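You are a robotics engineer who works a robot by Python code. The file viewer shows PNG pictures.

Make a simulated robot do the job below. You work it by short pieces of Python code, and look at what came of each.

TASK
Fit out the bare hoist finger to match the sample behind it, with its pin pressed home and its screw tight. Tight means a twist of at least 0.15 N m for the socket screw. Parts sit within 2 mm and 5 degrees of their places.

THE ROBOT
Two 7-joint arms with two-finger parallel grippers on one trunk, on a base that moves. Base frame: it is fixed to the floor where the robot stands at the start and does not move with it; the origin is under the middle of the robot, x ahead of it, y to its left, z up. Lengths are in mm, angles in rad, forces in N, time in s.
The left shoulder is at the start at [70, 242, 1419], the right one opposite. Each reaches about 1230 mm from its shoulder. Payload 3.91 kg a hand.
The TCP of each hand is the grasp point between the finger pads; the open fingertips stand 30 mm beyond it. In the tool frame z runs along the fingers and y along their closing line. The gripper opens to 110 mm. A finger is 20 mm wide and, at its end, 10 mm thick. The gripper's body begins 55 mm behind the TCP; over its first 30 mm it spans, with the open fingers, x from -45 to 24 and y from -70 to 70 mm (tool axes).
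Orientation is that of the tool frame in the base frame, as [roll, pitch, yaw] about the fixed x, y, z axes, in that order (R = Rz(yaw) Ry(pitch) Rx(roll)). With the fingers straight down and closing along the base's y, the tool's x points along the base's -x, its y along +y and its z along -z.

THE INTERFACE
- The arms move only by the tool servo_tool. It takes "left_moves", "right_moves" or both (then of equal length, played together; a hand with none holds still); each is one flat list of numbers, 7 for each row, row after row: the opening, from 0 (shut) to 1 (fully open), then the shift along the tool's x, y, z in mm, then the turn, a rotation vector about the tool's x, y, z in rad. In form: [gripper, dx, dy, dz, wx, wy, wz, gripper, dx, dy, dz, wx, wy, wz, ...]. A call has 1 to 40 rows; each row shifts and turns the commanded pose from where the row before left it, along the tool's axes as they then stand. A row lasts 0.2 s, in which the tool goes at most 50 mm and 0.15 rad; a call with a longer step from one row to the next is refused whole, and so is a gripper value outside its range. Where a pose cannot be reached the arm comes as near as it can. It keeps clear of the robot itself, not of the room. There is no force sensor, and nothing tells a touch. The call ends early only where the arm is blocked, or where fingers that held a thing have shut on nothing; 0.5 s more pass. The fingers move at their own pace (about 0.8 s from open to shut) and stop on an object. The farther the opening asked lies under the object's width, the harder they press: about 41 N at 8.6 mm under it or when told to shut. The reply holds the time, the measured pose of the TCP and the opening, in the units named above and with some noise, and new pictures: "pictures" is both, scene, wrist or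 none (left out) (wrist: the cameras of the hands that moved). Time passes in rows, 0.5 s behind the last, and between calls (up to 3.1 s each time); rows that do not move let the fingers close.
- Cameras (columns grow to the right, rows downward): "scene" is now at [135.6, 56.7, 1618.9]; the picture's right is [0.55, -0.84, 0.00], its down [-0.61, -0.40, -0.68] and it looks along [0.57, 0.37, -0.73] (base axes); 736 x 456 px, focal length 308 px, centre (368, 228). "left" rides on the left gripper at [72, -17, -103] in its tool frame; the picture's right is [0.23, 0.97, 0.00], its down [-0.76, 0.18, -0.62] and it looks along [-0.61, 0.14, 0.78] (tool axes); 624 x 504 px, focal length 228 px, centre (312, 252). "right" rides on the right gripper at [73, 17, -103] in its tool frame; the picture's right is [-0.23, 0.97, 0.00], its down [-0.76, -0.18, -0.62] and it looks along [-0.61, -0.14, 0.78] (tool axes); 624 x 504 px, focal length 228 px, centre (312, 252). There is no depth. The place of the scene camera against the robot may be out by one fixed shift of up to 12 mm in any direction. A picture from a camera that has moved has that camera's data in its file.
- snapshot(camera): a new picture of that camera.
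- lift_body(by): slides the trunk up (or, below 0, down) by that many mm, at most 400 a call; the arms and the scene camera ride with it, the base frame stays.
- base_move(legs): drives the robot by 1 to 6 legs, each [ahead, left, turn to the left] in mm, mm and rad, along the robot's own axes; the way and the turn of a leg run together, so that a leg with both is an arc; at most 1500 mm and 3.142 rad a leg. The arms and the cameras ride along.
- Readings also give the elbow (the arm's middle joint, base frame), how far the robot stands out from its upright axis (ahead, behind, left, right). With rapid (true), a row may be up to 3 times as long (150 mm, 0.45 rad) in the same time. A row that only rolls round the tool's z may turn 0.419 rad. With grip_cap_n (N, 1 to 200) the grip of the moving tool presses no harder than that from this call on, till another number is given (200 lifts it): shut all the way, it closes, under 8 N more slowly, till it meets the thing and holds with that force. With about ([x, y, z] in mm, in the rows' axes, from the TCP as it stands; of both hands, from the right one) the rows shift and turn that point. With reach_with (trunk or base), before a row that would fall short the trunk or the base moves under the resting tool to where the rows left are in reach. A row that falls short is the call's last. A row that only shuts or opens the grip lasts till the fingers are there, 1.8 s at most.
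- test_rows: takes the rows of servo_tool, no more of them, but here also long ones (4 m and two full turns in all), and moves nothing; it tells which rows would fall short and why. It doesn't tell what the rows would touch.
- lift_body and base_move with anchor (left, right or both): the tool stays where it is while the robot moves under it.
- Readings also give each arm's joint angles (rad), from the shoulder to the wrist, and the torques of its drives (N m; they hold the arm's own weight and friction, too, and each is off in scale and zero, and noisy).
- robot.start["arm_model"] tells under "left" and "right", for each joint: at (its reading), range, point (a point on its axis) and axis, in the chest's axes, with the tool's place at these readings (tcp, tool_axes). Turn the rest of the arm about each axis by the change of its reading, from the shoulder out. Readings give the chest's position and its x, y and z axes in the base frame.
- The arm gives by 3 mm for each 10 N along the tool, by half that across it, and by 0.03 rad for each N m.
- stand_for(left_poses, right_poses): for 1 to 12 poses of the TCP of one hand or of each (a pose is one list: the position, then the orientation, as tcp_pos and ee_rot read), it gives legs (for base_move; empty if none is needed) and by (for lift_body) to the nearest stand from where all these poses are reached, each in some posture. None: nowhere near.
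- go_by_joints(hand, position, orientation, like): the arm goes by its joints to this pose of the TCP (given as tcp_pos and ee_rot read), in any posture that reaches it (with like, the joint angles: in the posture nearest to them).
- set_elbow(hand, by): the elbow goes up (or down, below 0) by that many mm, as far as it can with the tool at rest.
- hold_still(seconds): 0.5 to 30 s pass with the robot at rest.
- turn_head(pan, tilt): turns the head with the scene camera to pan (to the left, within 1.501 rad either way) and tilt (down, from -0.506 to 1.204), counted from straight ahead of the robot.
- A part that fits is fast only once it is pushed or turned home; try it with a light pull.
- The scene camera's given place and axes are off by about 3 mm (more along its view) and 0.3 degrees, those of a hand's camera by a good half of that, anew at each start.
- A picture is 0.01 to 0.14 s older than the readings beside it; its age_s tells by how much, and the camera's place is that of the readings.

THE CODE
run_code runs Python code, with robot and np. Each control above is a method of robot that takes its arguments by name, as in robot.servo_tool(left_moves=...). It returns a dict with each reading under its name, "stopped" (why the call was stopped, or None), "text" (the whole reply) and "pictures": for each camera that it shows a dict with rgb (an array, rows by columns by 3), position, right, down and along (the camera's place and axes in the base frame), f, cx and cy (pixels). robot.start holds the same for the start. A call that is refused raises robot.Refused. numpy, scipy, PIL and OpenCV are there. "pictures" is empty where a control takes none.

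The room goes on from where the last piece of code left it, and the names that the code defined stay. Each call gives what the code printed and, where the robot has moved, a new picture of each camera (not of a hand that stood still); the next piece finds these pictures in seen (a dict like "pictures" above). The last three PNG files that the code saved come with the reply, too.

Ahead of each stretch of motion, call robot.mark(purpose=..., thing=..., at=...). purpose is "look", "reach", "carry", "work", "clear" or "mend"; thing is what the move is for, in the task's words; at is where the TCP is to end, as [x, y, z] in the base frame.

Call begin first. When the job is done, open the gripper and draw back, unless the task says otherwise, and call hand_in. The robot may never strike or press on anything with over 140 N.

Request:
begin()

```text
The code runs in /workdir/runs/start0.
time_s: 0.0
left_tcp_pos: [564.3, 667.6, 1163.9]
left_ee_rot: [-3.141, 0.001, -3.14]
left_opening: 110.1
left_joint angles: [-0.304, 1.34, 0.365, 1.958, 1.379, -1.698, 0.302]
left_joint torques: [16.27, 38.91, 14.48, 3.52, -0.46, -0.05, -0.06]
left_elbow: [72.8, 771.5, 1306.0]
right_tcp_pos: [543.0, 26.0, 1105.4]
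right_ee_rot: [-3.141, -0.004, -3.141]
right_opening: 109.8
right_joint angles: [2.264, -0.009, -2.552, 2.187, 1.902, -0.461, 1.609]
right_joint torques: [43.19, 6.47, 7.13, -6.53, 0.0, 0.11, 0.37]
right_elbow: [504.1, -214.8, 1739.4]
trunk travel left (down, up): [-864.0, 76.0]
robot x, y, heading: [-1.7, -4.1, -0.002]
stands out: [622.0, 270.0, 864.0, 314.0]
chest position: [8.6, 6.0, 1416.7]
chest axes: [[1.0, 0.0, -0.007], [0.0, 1.0, -0.0052], [0.007, 0.0052, 1.0]]
head pan, tilt: [0.578, 0.81]
at 0 s; pictures: scene, right, left
```

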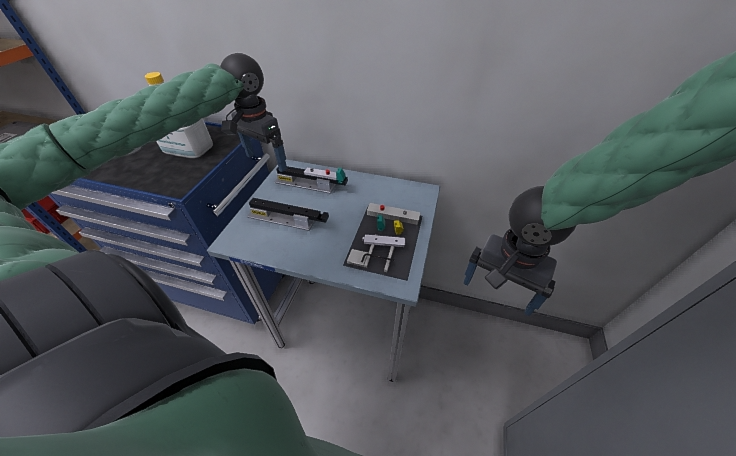

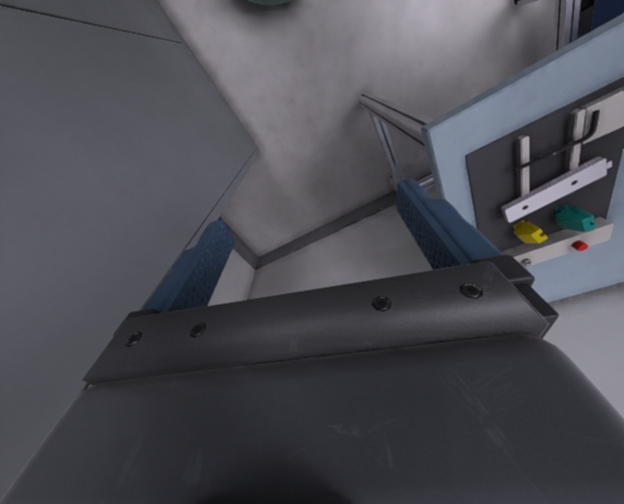

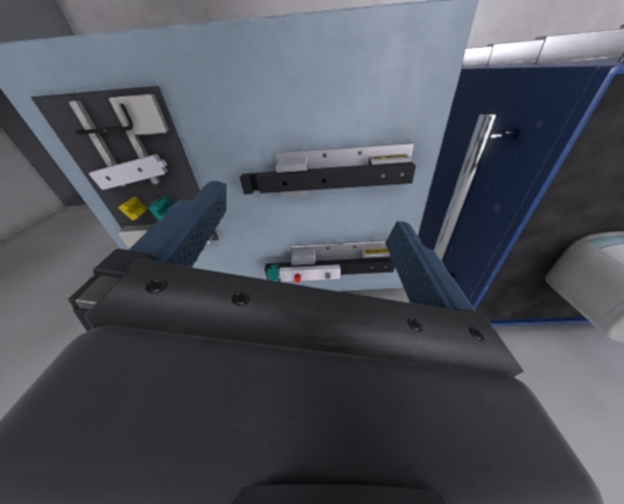

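```python
import numpy as np, cv2
from PIL import Image
print(robot.start.keys())
for k,v in robot.start.items():
    if k not in('pictures','text'): print(k,v)
P0={}
for c in ['scene','left','right']:
    r=robot.snapshot(camera=c)
    P0[c]=r['pictures'][c]
    print(c,{k:v for k,v in P0[c].items() if k!='rgb'})
def crop(p,box,s,name):
    im=Image.fromarray(p['rgb'] if isinstance(p,dict) else p).crop(box)
    im=im.resize((im.width*s,im.height*s),Image.BICUBIC); im.save(name)
crop(P0['scene'],(230,150,450,300),6,'a.png')
crop(P0['left'],(220,120,440,300),6,'b.png')
crop(P0['left'],(20,70,240,270),6,'c.png')
```

```text
dict_keys(['stopped', 'text', 'time_s', 'left_tcp_pos', 'left_ee_rot', 'left_opening', 'left_joint angles', 'left_joint torques', 'left_elbow', 'right_tcp_pos', 'right_ee_rot', 'right_opening', 'right_joint angles', 'right_joint torques', 'right_elbow', 'trunk travel left (down, up)', 'robot x, y, heading', 'stands out', 'chest position', 'chest axes', 'head pan, tilt', 'pictures', 'arm_model'])
stopped None
time_s 0.0
left_tcp_pos [564.3, 667.6, 1163.9]
left_ee_rot [-3.141, 0.001, -3.14]
left_opening 110.1
left_joint angles [-0.304, 1.34, 0.365, 1.958, 1.379, -1.698, 0.302]
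left_joint torques [16.27, 38.91, 14.48, 3.52, -0.46, -0.05, -0.06]
left_elbow [72.8, 771.5, 1306.0]
right_tcp_pos [543.0, 26.0, 1105.4]
right_ee_rot [-3.141, -0.004, -3.141]
right_opening 109.8
right_joint angles [2.264, -0.009, -2.552, 2.187, 1.902, -0.461, 1.609]
right_joint torques [43.19, 6.47, 7.13, -6.53, 0.0, 0.11, 0.37]
right_elbow [504.1, -214.8, 1739.4]
trunk travel left (down, up) [-864.0, 76.0]
robot x, y, heading [-1.7, -4.1, -0.002]
stands out [622.0, 270.0, 864.0, 314.0]
chest position [8.6, 6.0, 1416.7]
chest axes [[1.0, 0.0, -0.007], [0.0, 1.0, -0.0052], [0.007, 0.0052, 1.0]]
head pan, tilt [0.578, 0.81]
arm_model {'left': {'at': [-0.30281, 1.34094, 0.36477, 1.95878, 1.37951, -1.69803, 0.30124], 'range': [[-1.15192, 2.96706], [-0.40143, 2.56563], [-2.56563, 2.56563], [0.03491, 2.51327], [-2.86234, 2.86234], [-2.00713, 2.00713], [-3.00197, 3.00197]], 'point': [[60.0, 148.4, 2.0], [60.0, 235.0, 2.4], [49.2, 393.2, -32.1], [61.0, 765.2, -110.5], [223.8, 752.9, -95.1], [545.0, 653.2, -48.9], [545.7, 653.8, -103.9]], 'axis': [[0.0, -1.0, -0.0052], [0.9566, 0.0016, -0.2915], [0.0665, -0.9748, 0.2128], [0.076, -0.2077, -0.9752], [-0.9461, 0.2938, -0.1363], [-0.2946, -0.9555, -0.0144], [-0.0134, -0.011, 0.9998]], 'slides': [False, False, False, False, False, False, False], 'tcp': [547.5, 655.3, -238.8], 'tool_axes': [[-0.9999, -0.002, -0.0134], [-0.0022, 0.9999, 0.011], [0.0134, 0.011, -0.9998]]}, 'right': {'at': [2.26317, -0.00855, -2.55202, 2.18602, 1.90276, -0.46147, 1.60989], 'range': [[-1.15192, 2.96706], [-0.40143, 2.56563], [-2.56563, 2.56563], [0.03491, 2.51327], [-2.86234, 2.86234], [-2.00713, 2.00713], [-3.00197, 3.00197]], 'point': [[60.0, -163.3, 0.3], [60.0, -249.9, -0.1], [184.2, -249.1, 104.3], [493.6, -226.4, 324.4], [526.9, -141.7, 188.0], [524.3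, 12.3, -114.5], [524.9, 12.8, -169.5]], 'axis': [[0.0, -1.0, -0.0052], [0.6438, 0.004, -0.7652], [0.7652, 0.0052, 0.6438], [-0.3634, 0.8289, 0.4252], [-0.0077, 0.4538, -0.8911], [0.9992, 0.0391, 0.0113], [0.0109, 0.0099, -0.9999]], 'slides': [False, False, False, False, False, False, False], 'tcp': [526.4, 14.2, -304.5], 'tool_axes': [[-0.9999, 0.0, -0.0109], [-0.0001, 1.0, 0.0099], [0.0109, 0.0099, -0.9999]]}}
scene {'position': array([ 135.6,   56.7, 1618.9]), 'right': array([ 5.456e-01, -8.380e-01,  6.000e-04]), 'down': array([-0.6113, -0.3985, -0.6838]), 'along': array([ 0.5733,  0.3727, -0.7297]), 'f': 308.2, 'cx': 368.0, 'cy': 228.0, 'age_s': 0.03}
left {'position': array([ 493.4,  651.7, 1268. ]), 'right': array([-2.290e-01,  9.734e-01,  6.000e-04]), 'down': array([0.7615, 0.1788, 0.623 ]), 'along': array([ 0.6063,  0.1432, -0.7823]), 'f': 228.2, 'cx': 312.0, 'cy': 252.0, 'age_s': 0.045}
right {'position': array([ 469.6,   44.7, 1208.2]), 'right': array([ 0.2277,  0.9737, -0.0022]), 'down': array([ 0.7639, -0.1772,  0.6206]), 'along': array([ 0.604 , -0.1429, -0.7842]), 'f': 228.2, 'cx': 312.0, 'cy': 252.0, 'age_s': 0.04}
at 0 s; pictures: a.png, b.png, c.png
```

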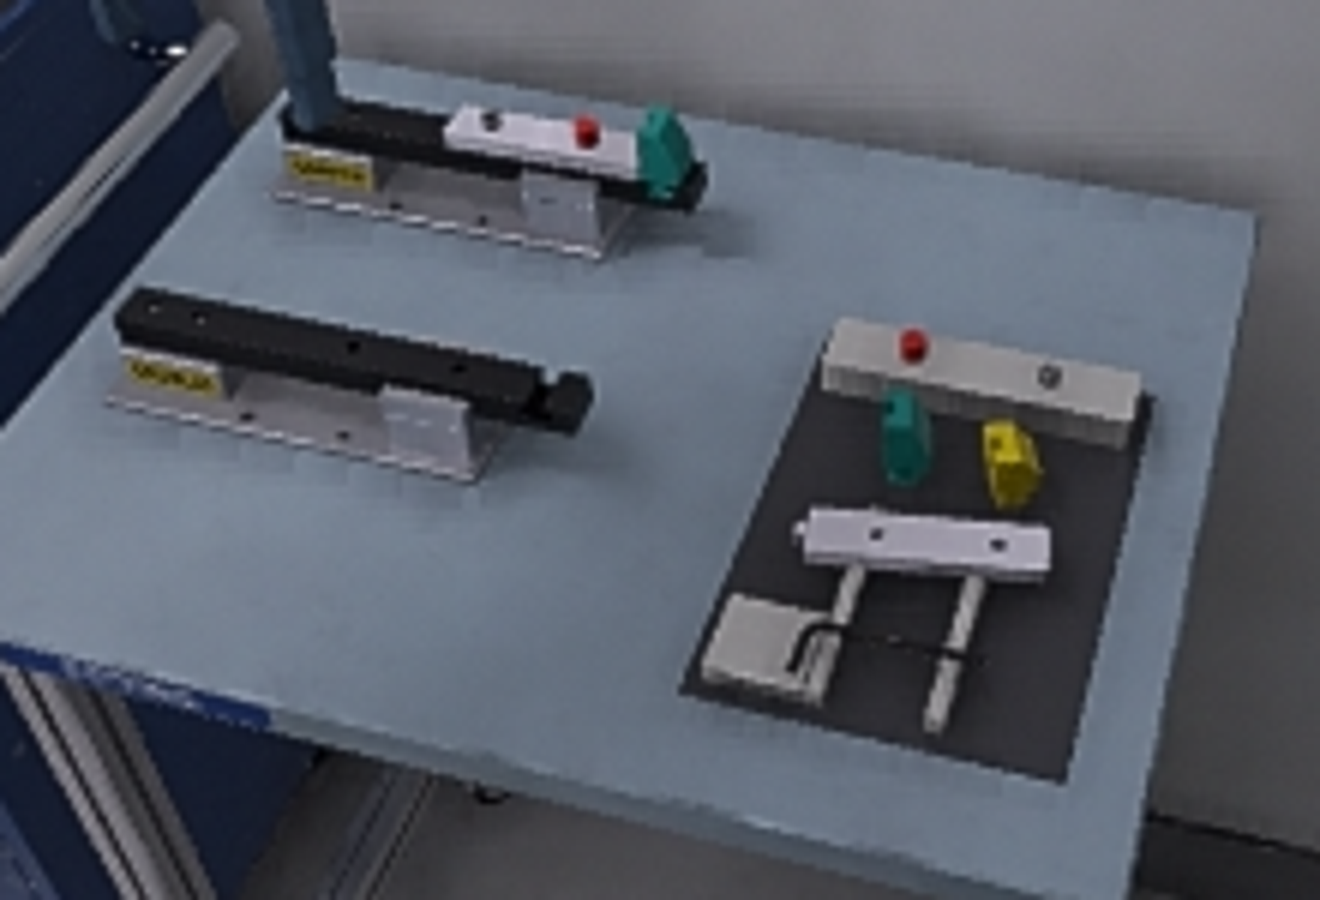

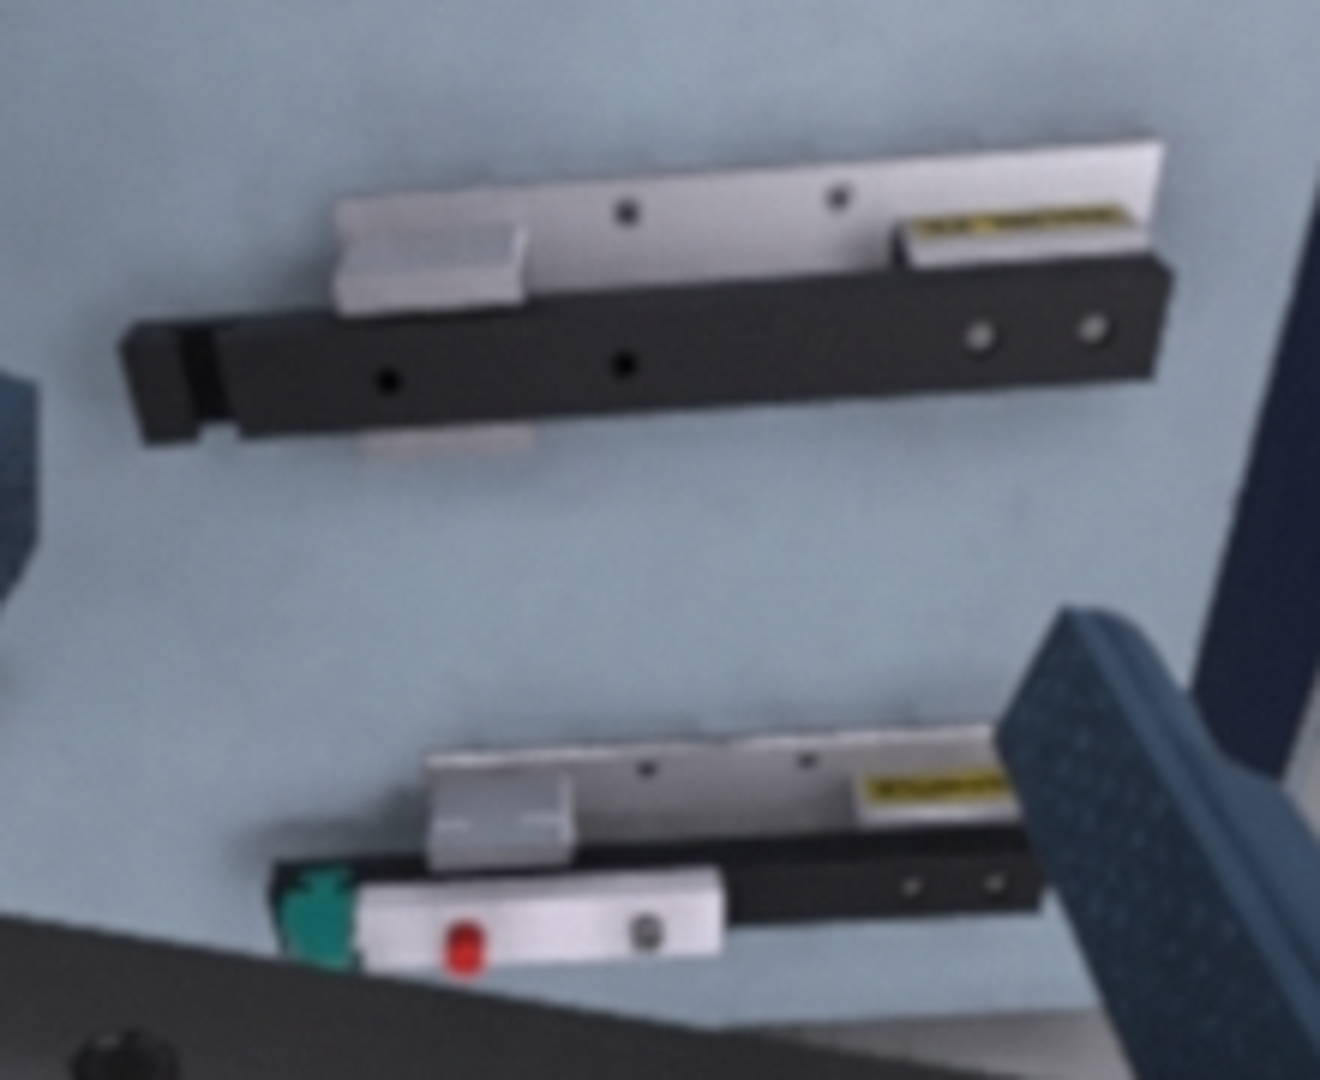

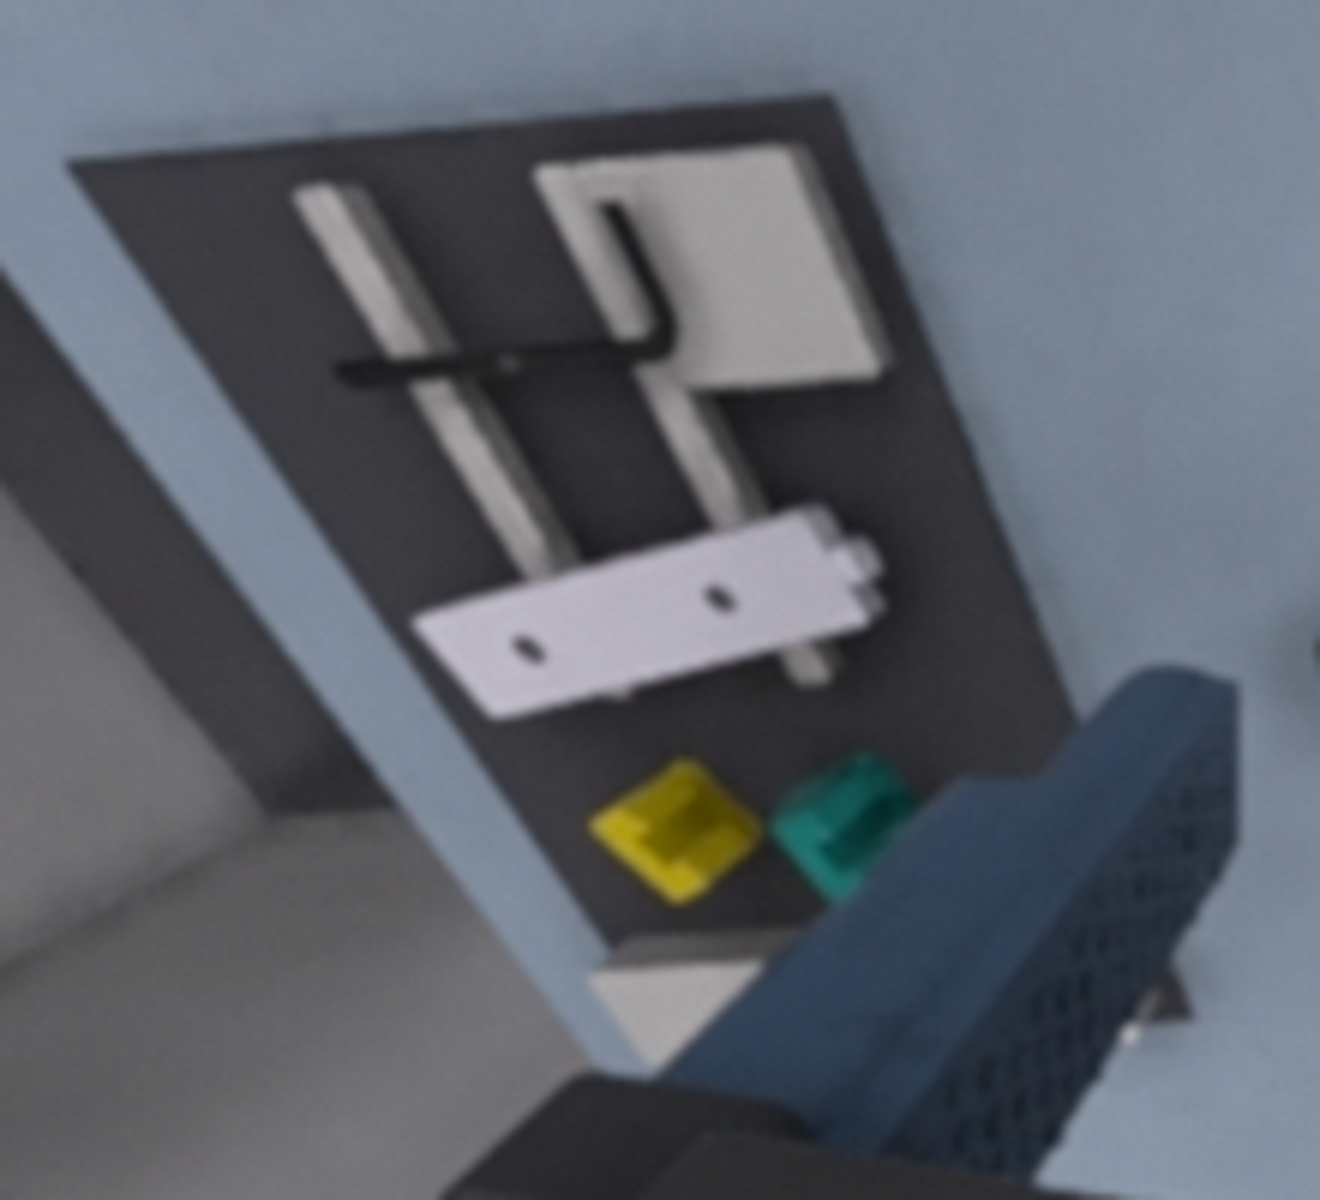

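```python
from scipy.spatial.transform import Rotation as Rot
from scipy.optimize import least_squares
import pickle
def avg(cam,n=8):
    ps=[robot.snapshot(camera=cam) for i in range(n)]
    pp=[p['pictures'][cam] for p in ps]
    o=dict(pp[0])
    o['rgbf']=np.mean([p['rgb'].astype(np.float32) for p in pp],0)
    o['rgb']=np.clip(o['rgbf']+.5,0,255).astype(np.uint8)
    for k in ['position','right','down','along']:
        o[k]=np.mean([np.array(p[k],float) for p in pp],0)
    o['sd']=np.std([np.array(p['position'],float) for p in pp],0)
    o['reply']={k:v for k,v in ps[-1].items() if k!='pictures'}
    return o
def proj(p,X):
    d=np.asarray(X,float)-p['position']
    z=d@p['along']
    return np.stack([p['cx']+p['f']*(d@p['right'])/z,p['cy']+p['f']*(d@p['down'])/z],-1)
def ray(p,uv):
    d=p['along']+p['right']*(uv[0]-p['cx'])/p['f']+p['down']*(uv[1]-p['cy'])/p['f']
    return d/np.linalg.norm(d)
def onz(p,uv,z):
    d=ray(p,uv); return p['position']+d*(z-p['position'][2])/d[2]
def tri(obs):
    A=np.zeros((3,3));b=np.zeros(3)
    for p,uv in obs:
        d=ray(p,uv);M=np.eye(3)-np.outer(d,d);A+=M;b+=M@p['position']
    X=np.linalg.solve(A,b)
    return X,[np.round(proj(p,X)-np.array(uv),2) for p,uv in obs]
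def zoom(p,box,s,name=None,gam=1.0,grid=True,pts=None,gain=1.0):
    # continuous coords: pixel i covers [i,i+1)
    a=p['rgbf'] if 'rgbf' in p else p['rgb'].astype(np.float32)
    x0,y0,x1,y1=box
    a=a[y0:y1,x0:x1]
    a=cv2.resize(a,None,fx=s,fy=s,interpolation=cv2.INTER_CUBIC)
    a=(255*np.clip(a*gain/255,0,1)**gam).astype(np.uint8).copy()
    if grid:
        st=10 if s<12 else 5
        if s<4: st=50
        for x in range((x0//st+1)*st,x1,st):
            cv2.line(a,((x-x0)*s,0),((x-x0)*s,8),(255,255,0),1);cv2.putText(a,str(x),((x-x0)*s-12,20),0,0.4,(255,255,0),1)
        for y in range((y0//st+1)*st,y1,st):
            cv2.line(a,(0,(y-y0)*s),(8,(y-y0)*s),(255,255,0),1);cv2.putText(a,str(y),(10,(y-y0)*s+4),0,0.4,(255,255,0),1)
    if pts is not None:
        for u,v in pts:
            cv2.drawMarker(a,(int((u-x0)*s),int((v-y0)*s)),(255,0,255),cv2.MARKER_CROSS,10,1)
    if name: Image.fromarray(a).save(name)
    return a
np.set_printoptions(precision=3,suppress=True,linewidth=160)
A0={c:avg(c,12) for c in ['scene','left','right']}
for c in A0: print(c,A0[c]['position'],A0[c]['sd'])
print(A0['left']['reply'])
zoom(A0['scene'],(240,155,360,240),11,'a.png',0.7)
zoom(A0['scene'],(335,195,435,285),12,'b.png',0.7)
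zoom(A0['right'],(470,90,624,280),7,'c.png',0.7)
```

```text
scene [ 135.6   56.7 1618.9] [0. 0. 0.]
left [ 493.4  651.7 1268. ] [0. 0. 0.]
right [ 469.6   44.7 1208.2] [0. 0. 0.]
{'stopped': None, 'text': 'taken', 'taken': ''}
at 0 s; pictures: a.png, b.png, c.png
```

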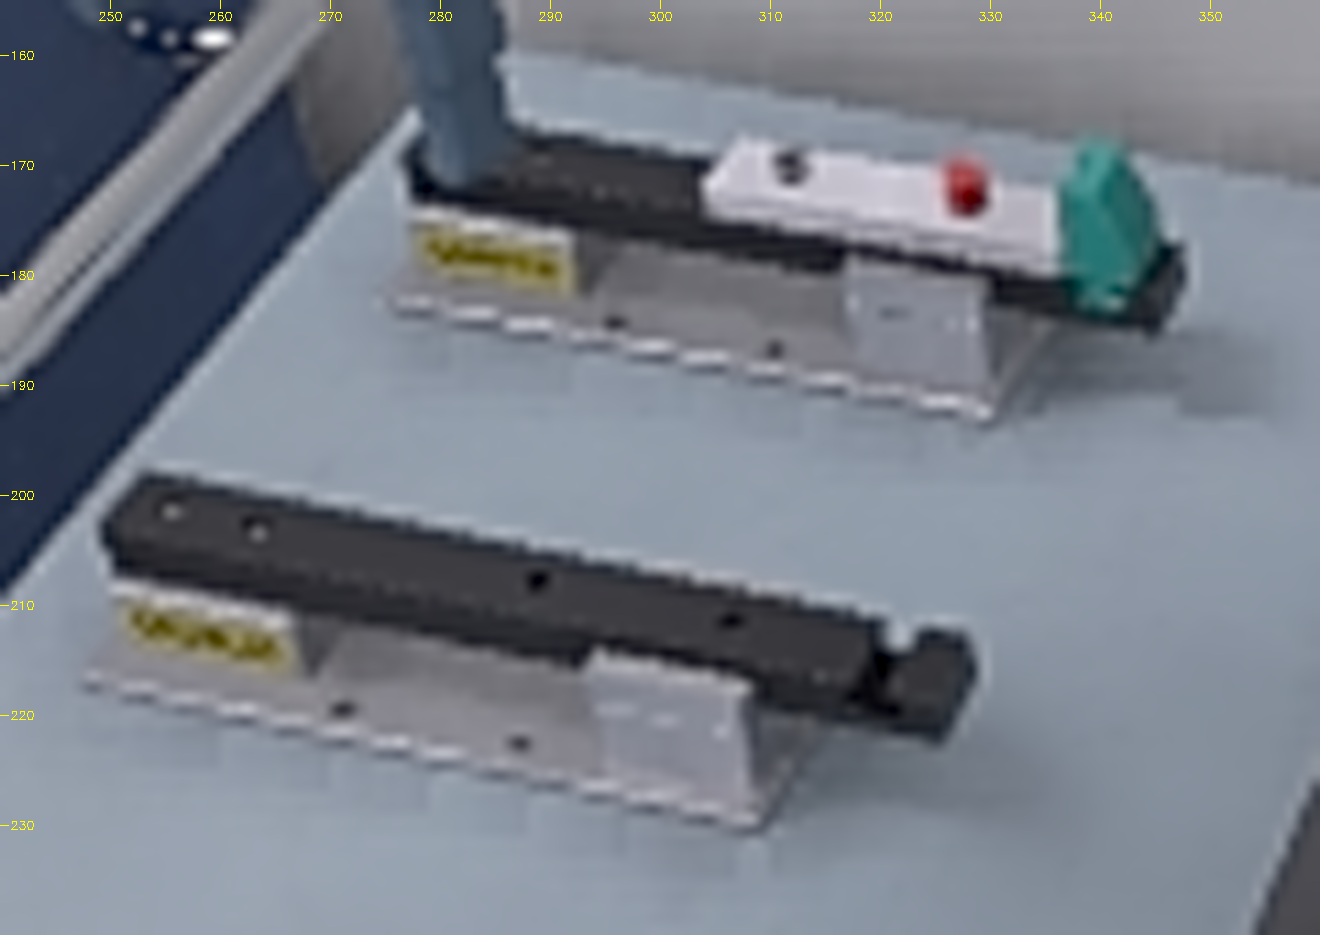

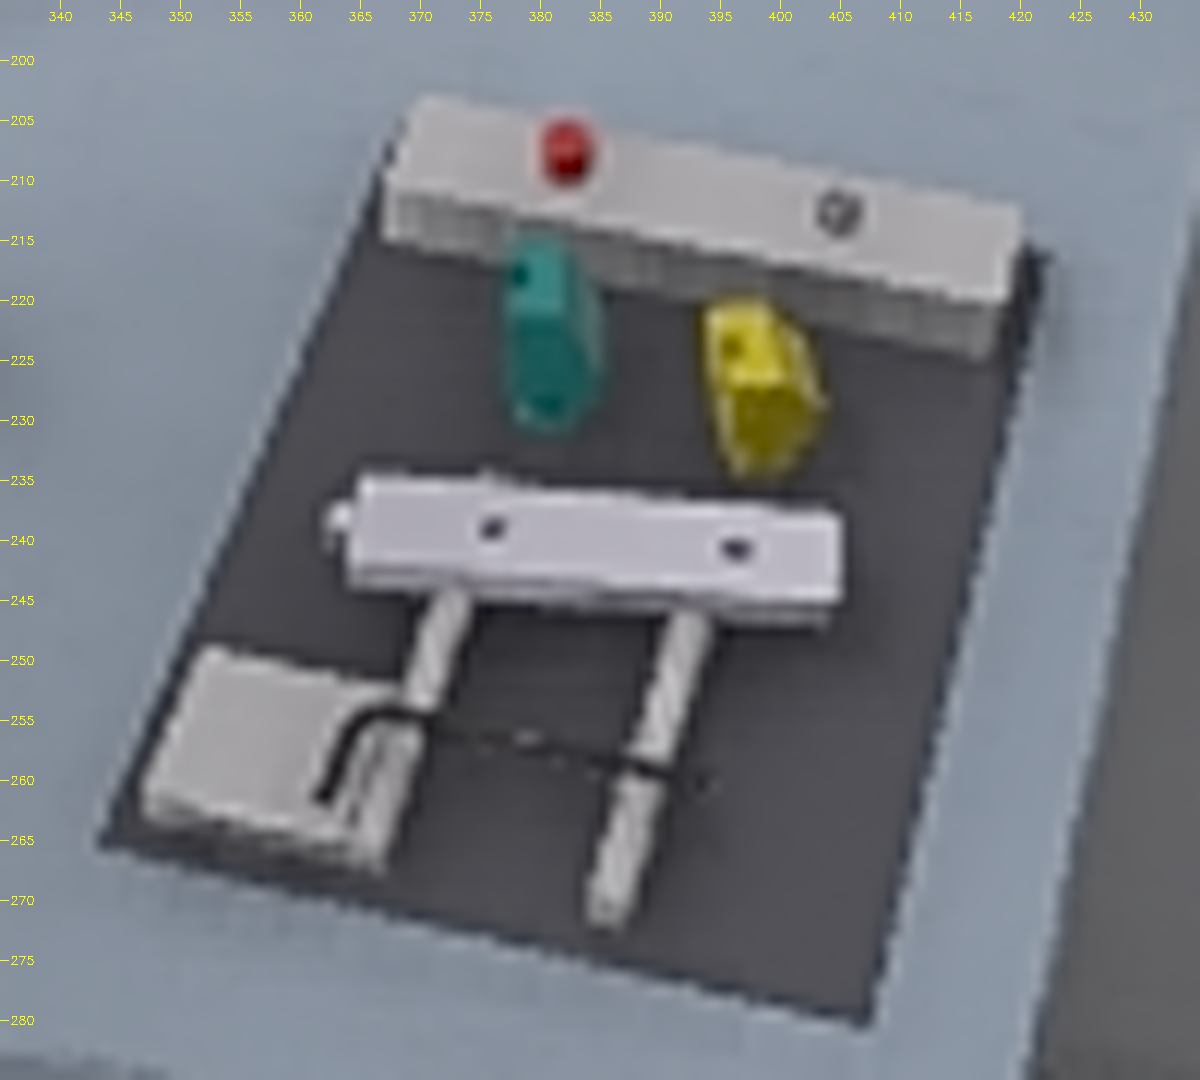

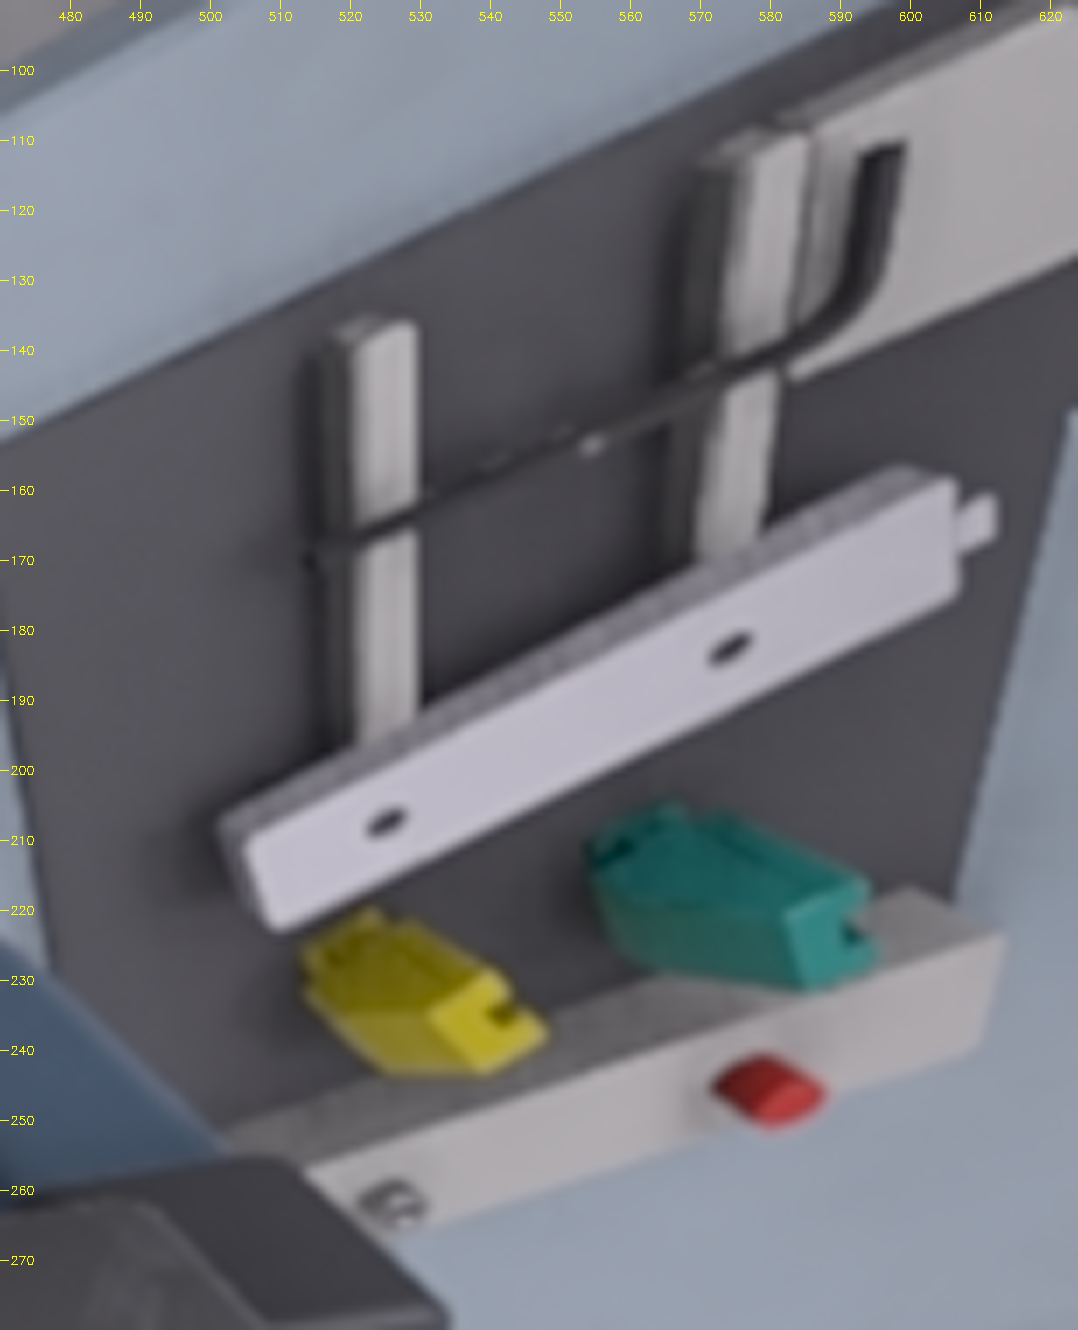

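```python
zoom(A0['left'],(230,135,340,210),12,'a.png',0.6)
zoom(A0['left'],(255,230,355,295),13,'b.png',0.6)
zoom(A0['left'],(60,85,200,240),8,'c.png',0.7)
```

```text
at 0 s; pictures: a.png, b.png, c.png
```

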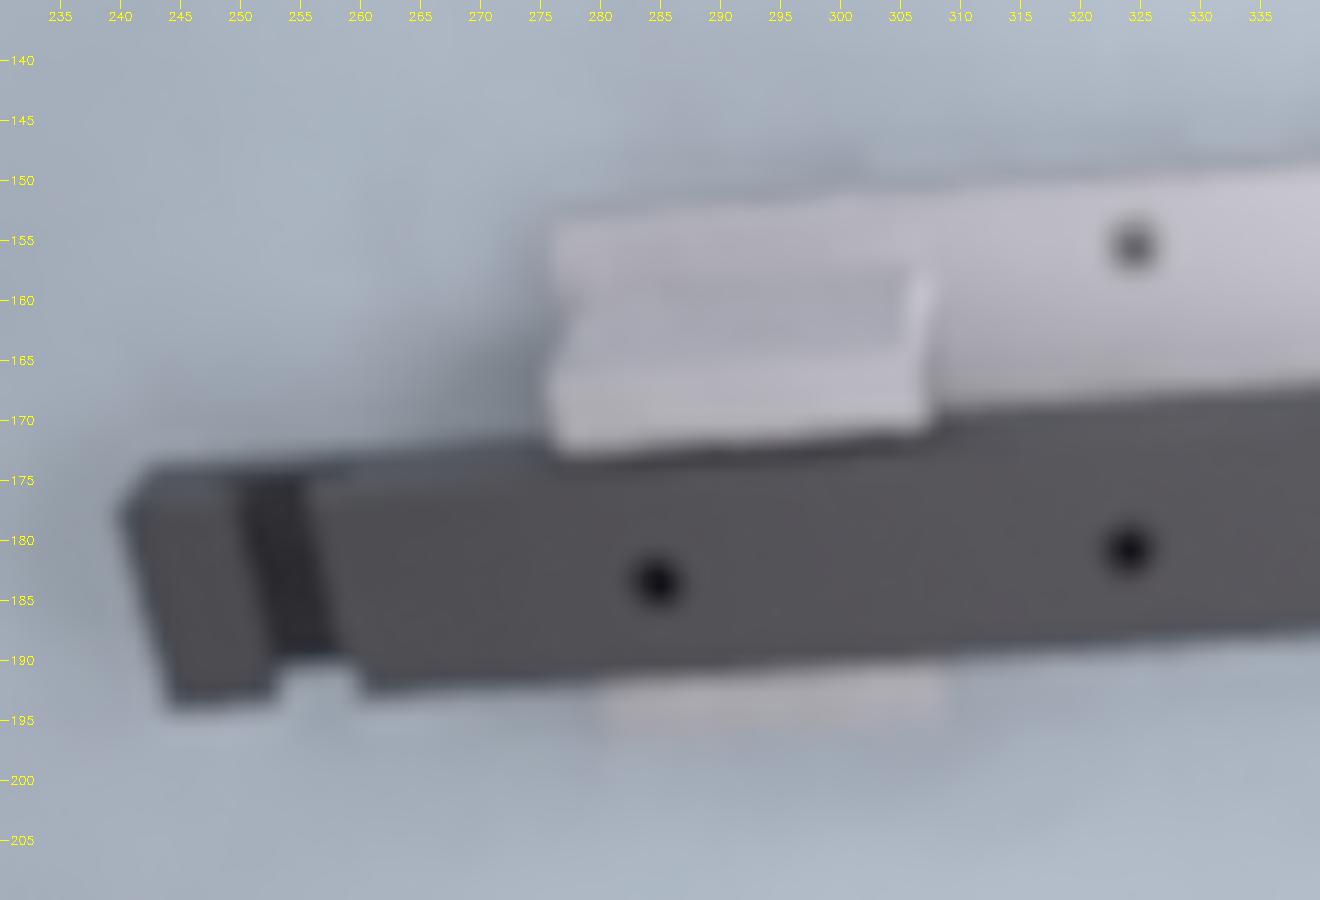

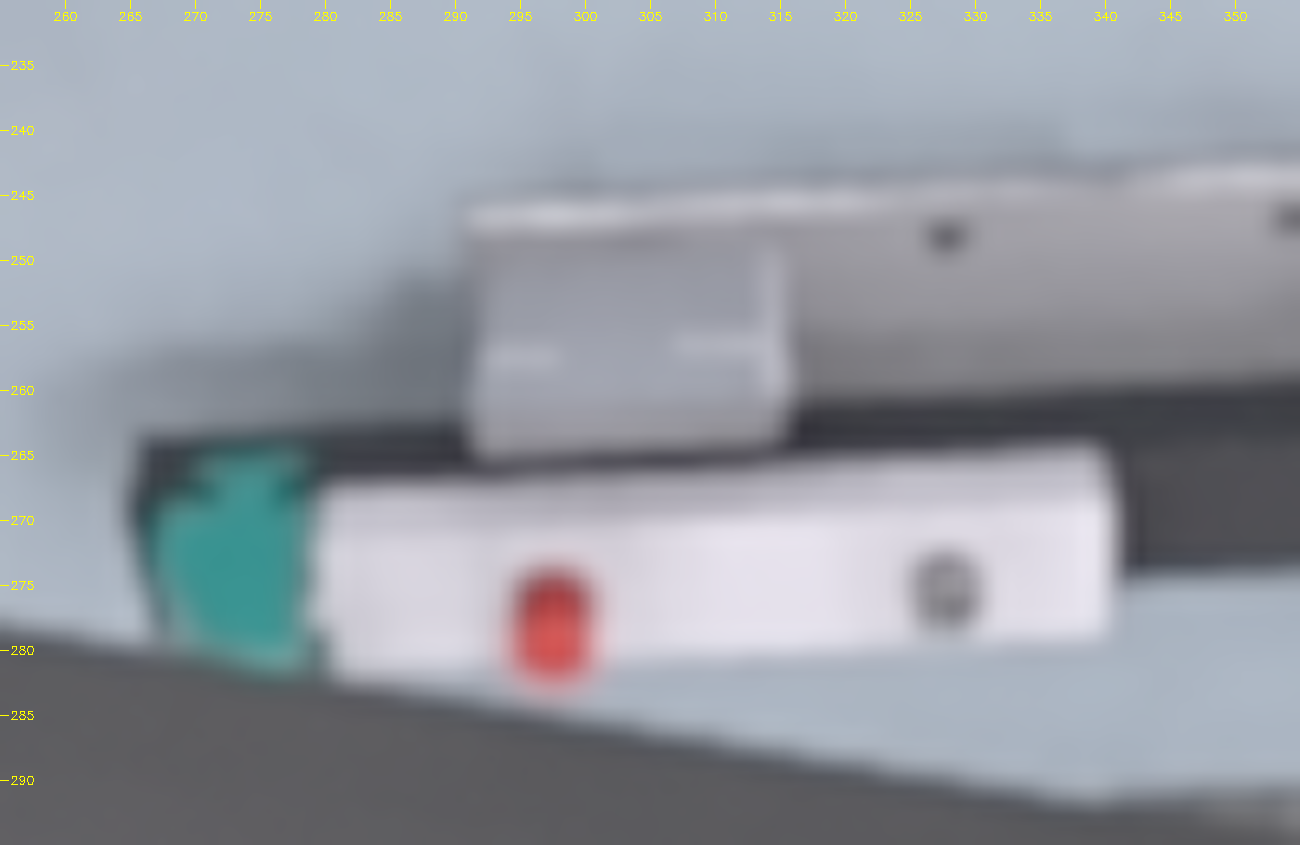

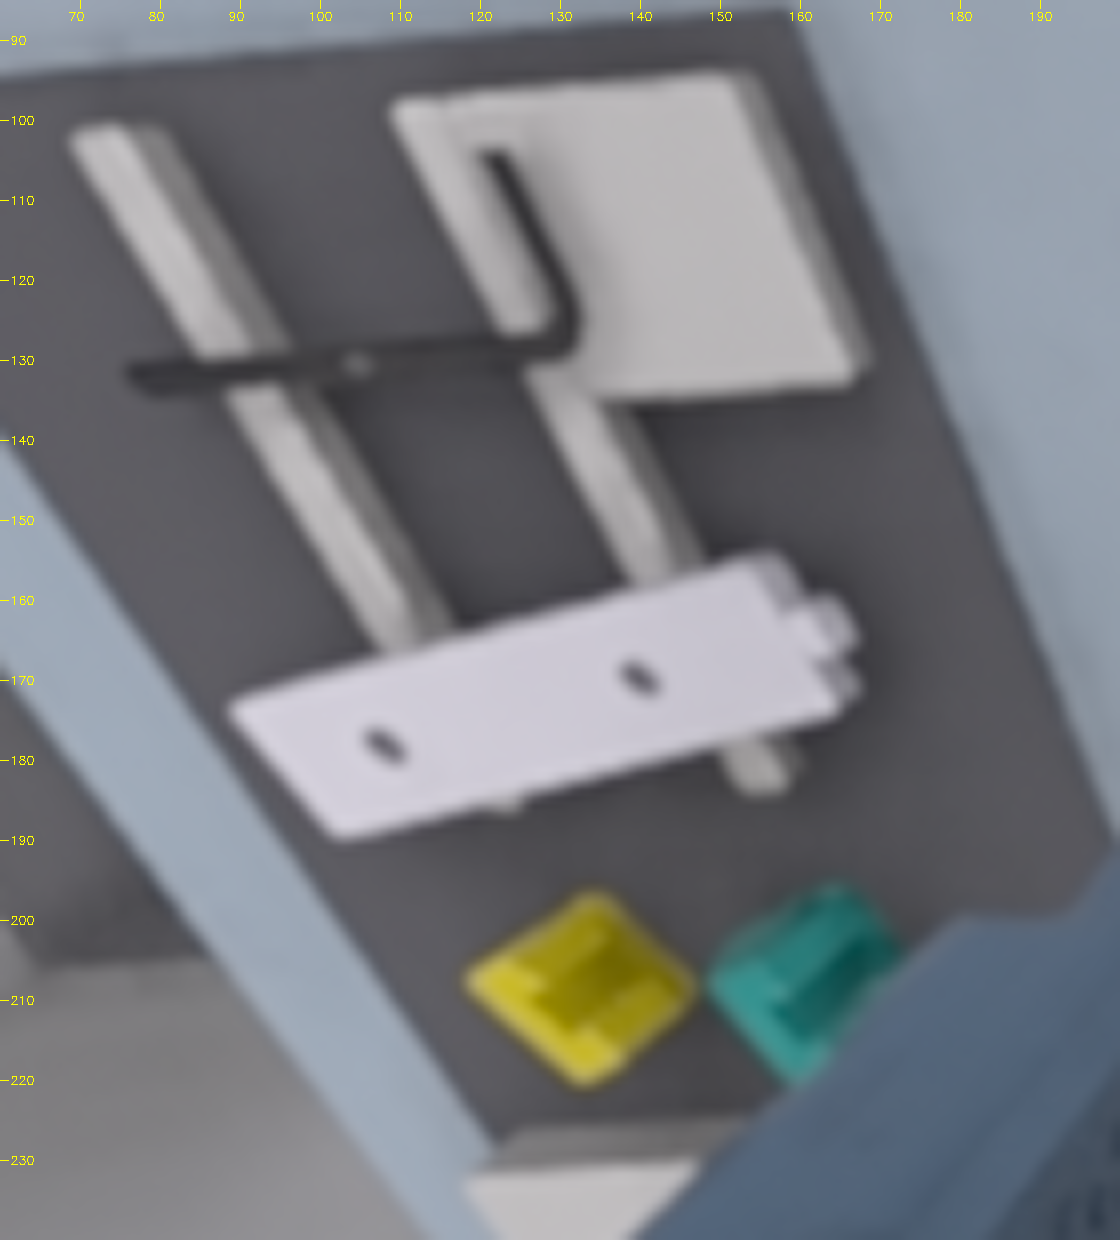

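```python
S,L,Rr=A0['scene'],A0['left'],A0['right']
def zz(x,y,x0,y0,s): return (x0+x/s,y0+y/s)
F={
'plate_h_pin':[(S,zz(492,528,335,195,12)),(L,zz(640,678,60,85,8)),(Rr,zz(731,649,470,90,7))],
'plate_h_scr':[(S,zz(737,549,335,195,12)),(L,zz(385,746,60,85,8)),(Rr,zz(387,823,470,90,7))],
'key_short_end':[(S,zz(322,801,335,195,12)),(L,zz(493,152,60,85,8)),(Rr,zz(884,146,470,90,7))],
'key_long_end':[(S,zz(706,781,335,195,12)),(L,zz(128,373,60,85,8)),(Rr,zz(312,552,470,90,7))],
'key_mark':[(S,zz(527,739,335,195,12)),(L,zz(357,363,60,85,8)),(Rr,zz(591,444,470,90,7))],
'pin_top':[(S,zz(567,140,335,195,12)),(Rr,zz(783,1100,470,90,7))],
'screw':[(S,zz(839,211,335,195,12)),(Rr,zz(397,1208,470,90,7))],
'f_pin':[(S,zz(731,620,240,155,11)),(L,zz(658,582,230,135,12))],
'f_scr':[(S,zz(538,580,240,155,11)),(L,zz(1130,550,230,135,12))],
'f_base1':[(S,zz(519,743,240,155,11)),(L,zz(1134,246,230,135,12))],
's_pin':[(S,zz(964,175,240,155,11)),(L,zz(553,648,255,230,13))],
's_scr':[(S,zz(792,163,240,155,11)),(L,zz(946,598,255,230,13))],
's_base1':[(S,zz(774,348,240,155,11)),(L,zz(946,236,255,230,13))],
'mat_c':[(S,zz(872,1028,335,195,12)),(L,(31,96.7)),(Rr,(465.5,155))],
'mat_c2':[(S,zz(97,848,335,195,12)),(L,(159,85.7))],
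}
for k,o in F.items():
    X,e=tri(o);print(k,X,e)
    if len(o)==3: print('   LR',*tri(o[1:]))
```

```text
plate_h_pin [690.08  393.613 874.79 ] [array([-1.83,  0.13]), array([-1.53, -0.48]), array([-3.85,  2.89])]
   LR [688.013 397.164 875.445] [array([ 0.21, -1.06]), array([-0.14,  1.25])]
plate_h_scr [719.173 335.702 874.552] [array([-2.  ,  0.14]), array([-1.53, -0.35]), array([-3.48,  2.59])]
   LR [716.872 339.608 875.262] [array([ 0.23, -0.95]), array([-0.03,  1.06])]
key_short_end [594.717 384.23  867.694] [array([-1.9 ,  0.09]), array([-2.21, -1.33]), array([-5.06,  4.64])]
   LR [592.949 387.933 868.154] [array([ 0., -2.]), array([-0.68,  2.38])]
key_long_end [651.327 305.339 868.817] [array([-1.93,  0.38]), array([-1.83, -0.82]), array([-3.18,  3.64])]
   LR [649.29  308.823 868.857] [array([ 0.13, -1.66]), array([-0.15,  1.77])]
key_mark [638.415 350.656 870.382] [array([-1.92, -0.07]), array([-1.98, -0.93]), array([-4.39,  3.31])]
   LR [636.688 354.629 871.187] [array([ 0.11, -1.38]), array([-0.26,  1.56])]
pin_top [804.671 436.402 900.759] [array([-0.61,  0.99]), array([0.08, 2.36])]
screw [824.292 359.397 898.143] [array([-0.64,  0.87]), array([-0.1 ,  2.02])]
f_pin [650.328 640.895 898.083] [array([-0.51,  0.45]), array([-0.65,  1.24])]
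f_scr [631.288 703.595 897.719] [array([-0.66,  0.44]), array([-0.95,  1.39])]
f_base1 [604.394 698.675 851.285] [array([-0.74,  0.4 ]), array([-1.06,  1.41])]
s_pin [849.543 703.131 917.209] [array([-0.1 ,  0.29]), array([-0.07,  0.51])]
s_scr [832.833 767.411 906.855] [array([-0.11,  0.26]), array([-0.09,  0.49])]
s_base1 [803.199 762.038 846.127] [array([-0.28,  0.4 ]), array([-0.29,  0.77])]
mat_c [621.263 240.928 849.907] [array([-2.29,  0.11]), array([-2.37, -0.82]), array([-3.55,  3.43])]
   LR [619.285 245.251 850.363] [array([-0.06, -1.54]), array([-0.1 ,  1.51])]
mat_c2 [566.179 430.723 843.403] [array([-0.65,  0.54]), array([-0.63,  1.69])]
at 0 s; pictures: none, as the robot has not moved
```

```python
print('slot',onz(L,(254.5,184.5),897),'end',onz(L,(242,186),897))
print('teal top',*tri([(S,zz(535,272,335,195,12)),(Rr,zz(833,936,470,90,7)),(L,zz(772,1022,60,85,8))]))
print('yellow top',*tri([(S,zz(742,345,335,195,12)),(Rr,zz(488,1025,470,90,7)),(L,zz(542,1022,60,85,8))]))
def Rz(d): return Rot.from_euler('z',d,degrees=True).as_matrix()
R0=np.diag([-1.,1,-1])
def ori(psi,tilt=0.,roll=0.):
    # heading psi about base z; tilt>0: the fingers swing the way the camera looks
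    return Rz(psi)@Rot.from_euler('y',-tilt,degrees=True).as_matrix()@Rot.from_euler('x',roll,degrees=True).as_matrix()@R0
def meas(r,h='left'):
    return np.array(r[h+'_tcp_pos'],float),Rot.from_euler('xyz',r[h+'_ee_rot']).as_matrix()
CMD={'left':[np.array(robot.start['left_tcp_pos'],float),R0.copy(),1.0],'right':[np.array(robot.start['right_tcp_pos'],float),R0.copy(),1.0]}
def path(wps,h='left',v=40.,w=0.13,nmin=2,sm=True):
    # wps: list of (pos,R,grip); gives a smooth list of poses, one per row
    P=[CMD[h]]+[[np.array(a,float),b,c] for a,b,c in wps]
    Ls=[max(np.linalg.norm(b[0]-a[0])/v,Rot.from_matrix(a[1].T@b[1]).magnitude()/w,1e-3) for a,b in zip(P,P[1:])]
    T=np.concatenate([[0],np.cumsum(Ls)])
    n=max(nmin,int(np.ceil(T[-1]+(1.4 if sm else 0))))
    sp=np.ones(n)
    if sm and n>=4: sp[0]=sp[-1]=.45; sp[1]=sp[-2]=.85
    ts=np.cumsum(sp)/sp.sum()*T[-1]
    out=[]
    for t in ts:
        i=min(np.searchsorted(T,t-1e-9)-1,len(Ls)-1);i=max(i,0);f=(t-T[i])/Ls[i];a,b=P[i],P[i+1]
        out.append([a[0]+f*(b[0]-a[0]),a[1]@Rot.from_rotvec(f*Rot.from_matrix(a[1].T@b[1]).as_rotvec()).as_matrix(),a[2]+f*(b[2]-a[2])])
    return out
def torows(poses,h='left'):
    rows=[];p,R,g=CMD[h]
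    for q,Q,g in poses:
        rows+=[float(np.clip(g,0,1))]+list(map(float,R.T@(q-p)))+list(map(float,Rot.from_matrix(R.T@Q).as_rotvec()));p,R=q,Q
    return rows
LOG=[]
def rep(r,h='left'):
    p,R=meas(r,h)
    print('t',r['time_s'],'stop',r['stopped'],'pos',p,'err',p-CMD[h][0],'roterr(mrad)',np.round(1e3*Rot.from_matrix(R@CMD[h][1].T).as_rotvec(),1),'open',r[h+'_opening'])
    print('   q',r[h+'_joint angles'],'tau',r[h+'_joint torques'])
def play(poses,h='left',quiet=False,**kw):
    global last
    r=robot.servo_tool(**{h+'_moves':torows(poses,h)},**kw)
    CMD[h]=[poses[-1][0].copy(),poses[-1][1].copy(),poses[-1][2]]
    LOG.append((h,[x for x in CMD[h]],{k:v for k,v in r.items() if k!='pictures'}));last=r
    if not quiet or r['stopped']: rep(r,h)
    if r['stopped']: print(r['text'])
    return r
def test(poses,h='left'):
    r=robot.test_rows(**{h+'_moves':torows(poses,h)});print(r['text']);return r
for psi in (-73,107):
    test([[np.array([610,570,1000.]),ori(10,10),1],[np.array([750,420,960.]),ori(psi),1],[np.array([750,420,900.]),ori(psi),1],[np.array([640,585,945.]),ori(psi),1]])
```

```text
slot [661.78  592.232 897.   ] end [669.254 571.886 897.   ]
teal top [755.216 421.418 899.648] [array([-1.88,  0.54]), array([-3.32,  2.94]), array([-1.26, -0.05])]
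yellow top [772.649 364.374 890.241] [array([-1.62,  0.05]), array([-2.9 ,  2.31]), array([-0.95, -0.64])]
every row is in reach
every row is in reach
at 0 s; pictures: scene
```

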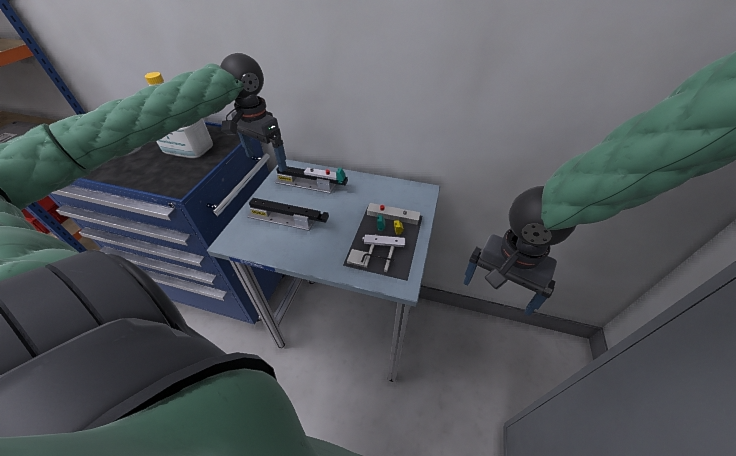

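```python
TH=16.9
V=Rz(TH)@np.array([1.,0,0]);U=Rz(TH)@np.array([0,-1.,0]);Z=np.array([0,0,1.])
slot=np.array([662,592,897.])
W1=slot-5*V-17*U+72*Z
robot.mark(purpose='reach',thing='teal tip',at=[755,421,905])
r=play(path([(W1,ori(TH,29),1)]))
VIEWS=[]
def look(cam='left',n=8):
    p=avg(cam,n);p['cam']=cam;p['r']={k:v for k,v in last.items() if k!='pictures'};p['cmd']=[x for x in CMD[cam if cam!='scene' else 'left']];VIEWS.append(p);print('view',len(VIEWS)-1);return p
L['cam']='left';L['r']=robot.start;L['cmd']=[np.array(robot.start['left_tcp_pos']),R0,1];VIEWS.append(L)
p1=look()
zoom(p1,(0,0,624,400),2,'a.png',0.7)
```

```text
t 2.5 stop None pos [652.8 605.5 971.2] err [ 0.526 -1.312  2.2  ] roterr(mrad) [ 2.4 -0.2  2.9] open 110.1
   q [-0.113, 1.075, -0.065, 1.944, 0.71, -1.185, 0.716] tau [16.39, 35.01, 12.68, 8.7, -0.78, 0.3, -0.05]
view 1
at 3 s; pictures: scene, left, a.png
```

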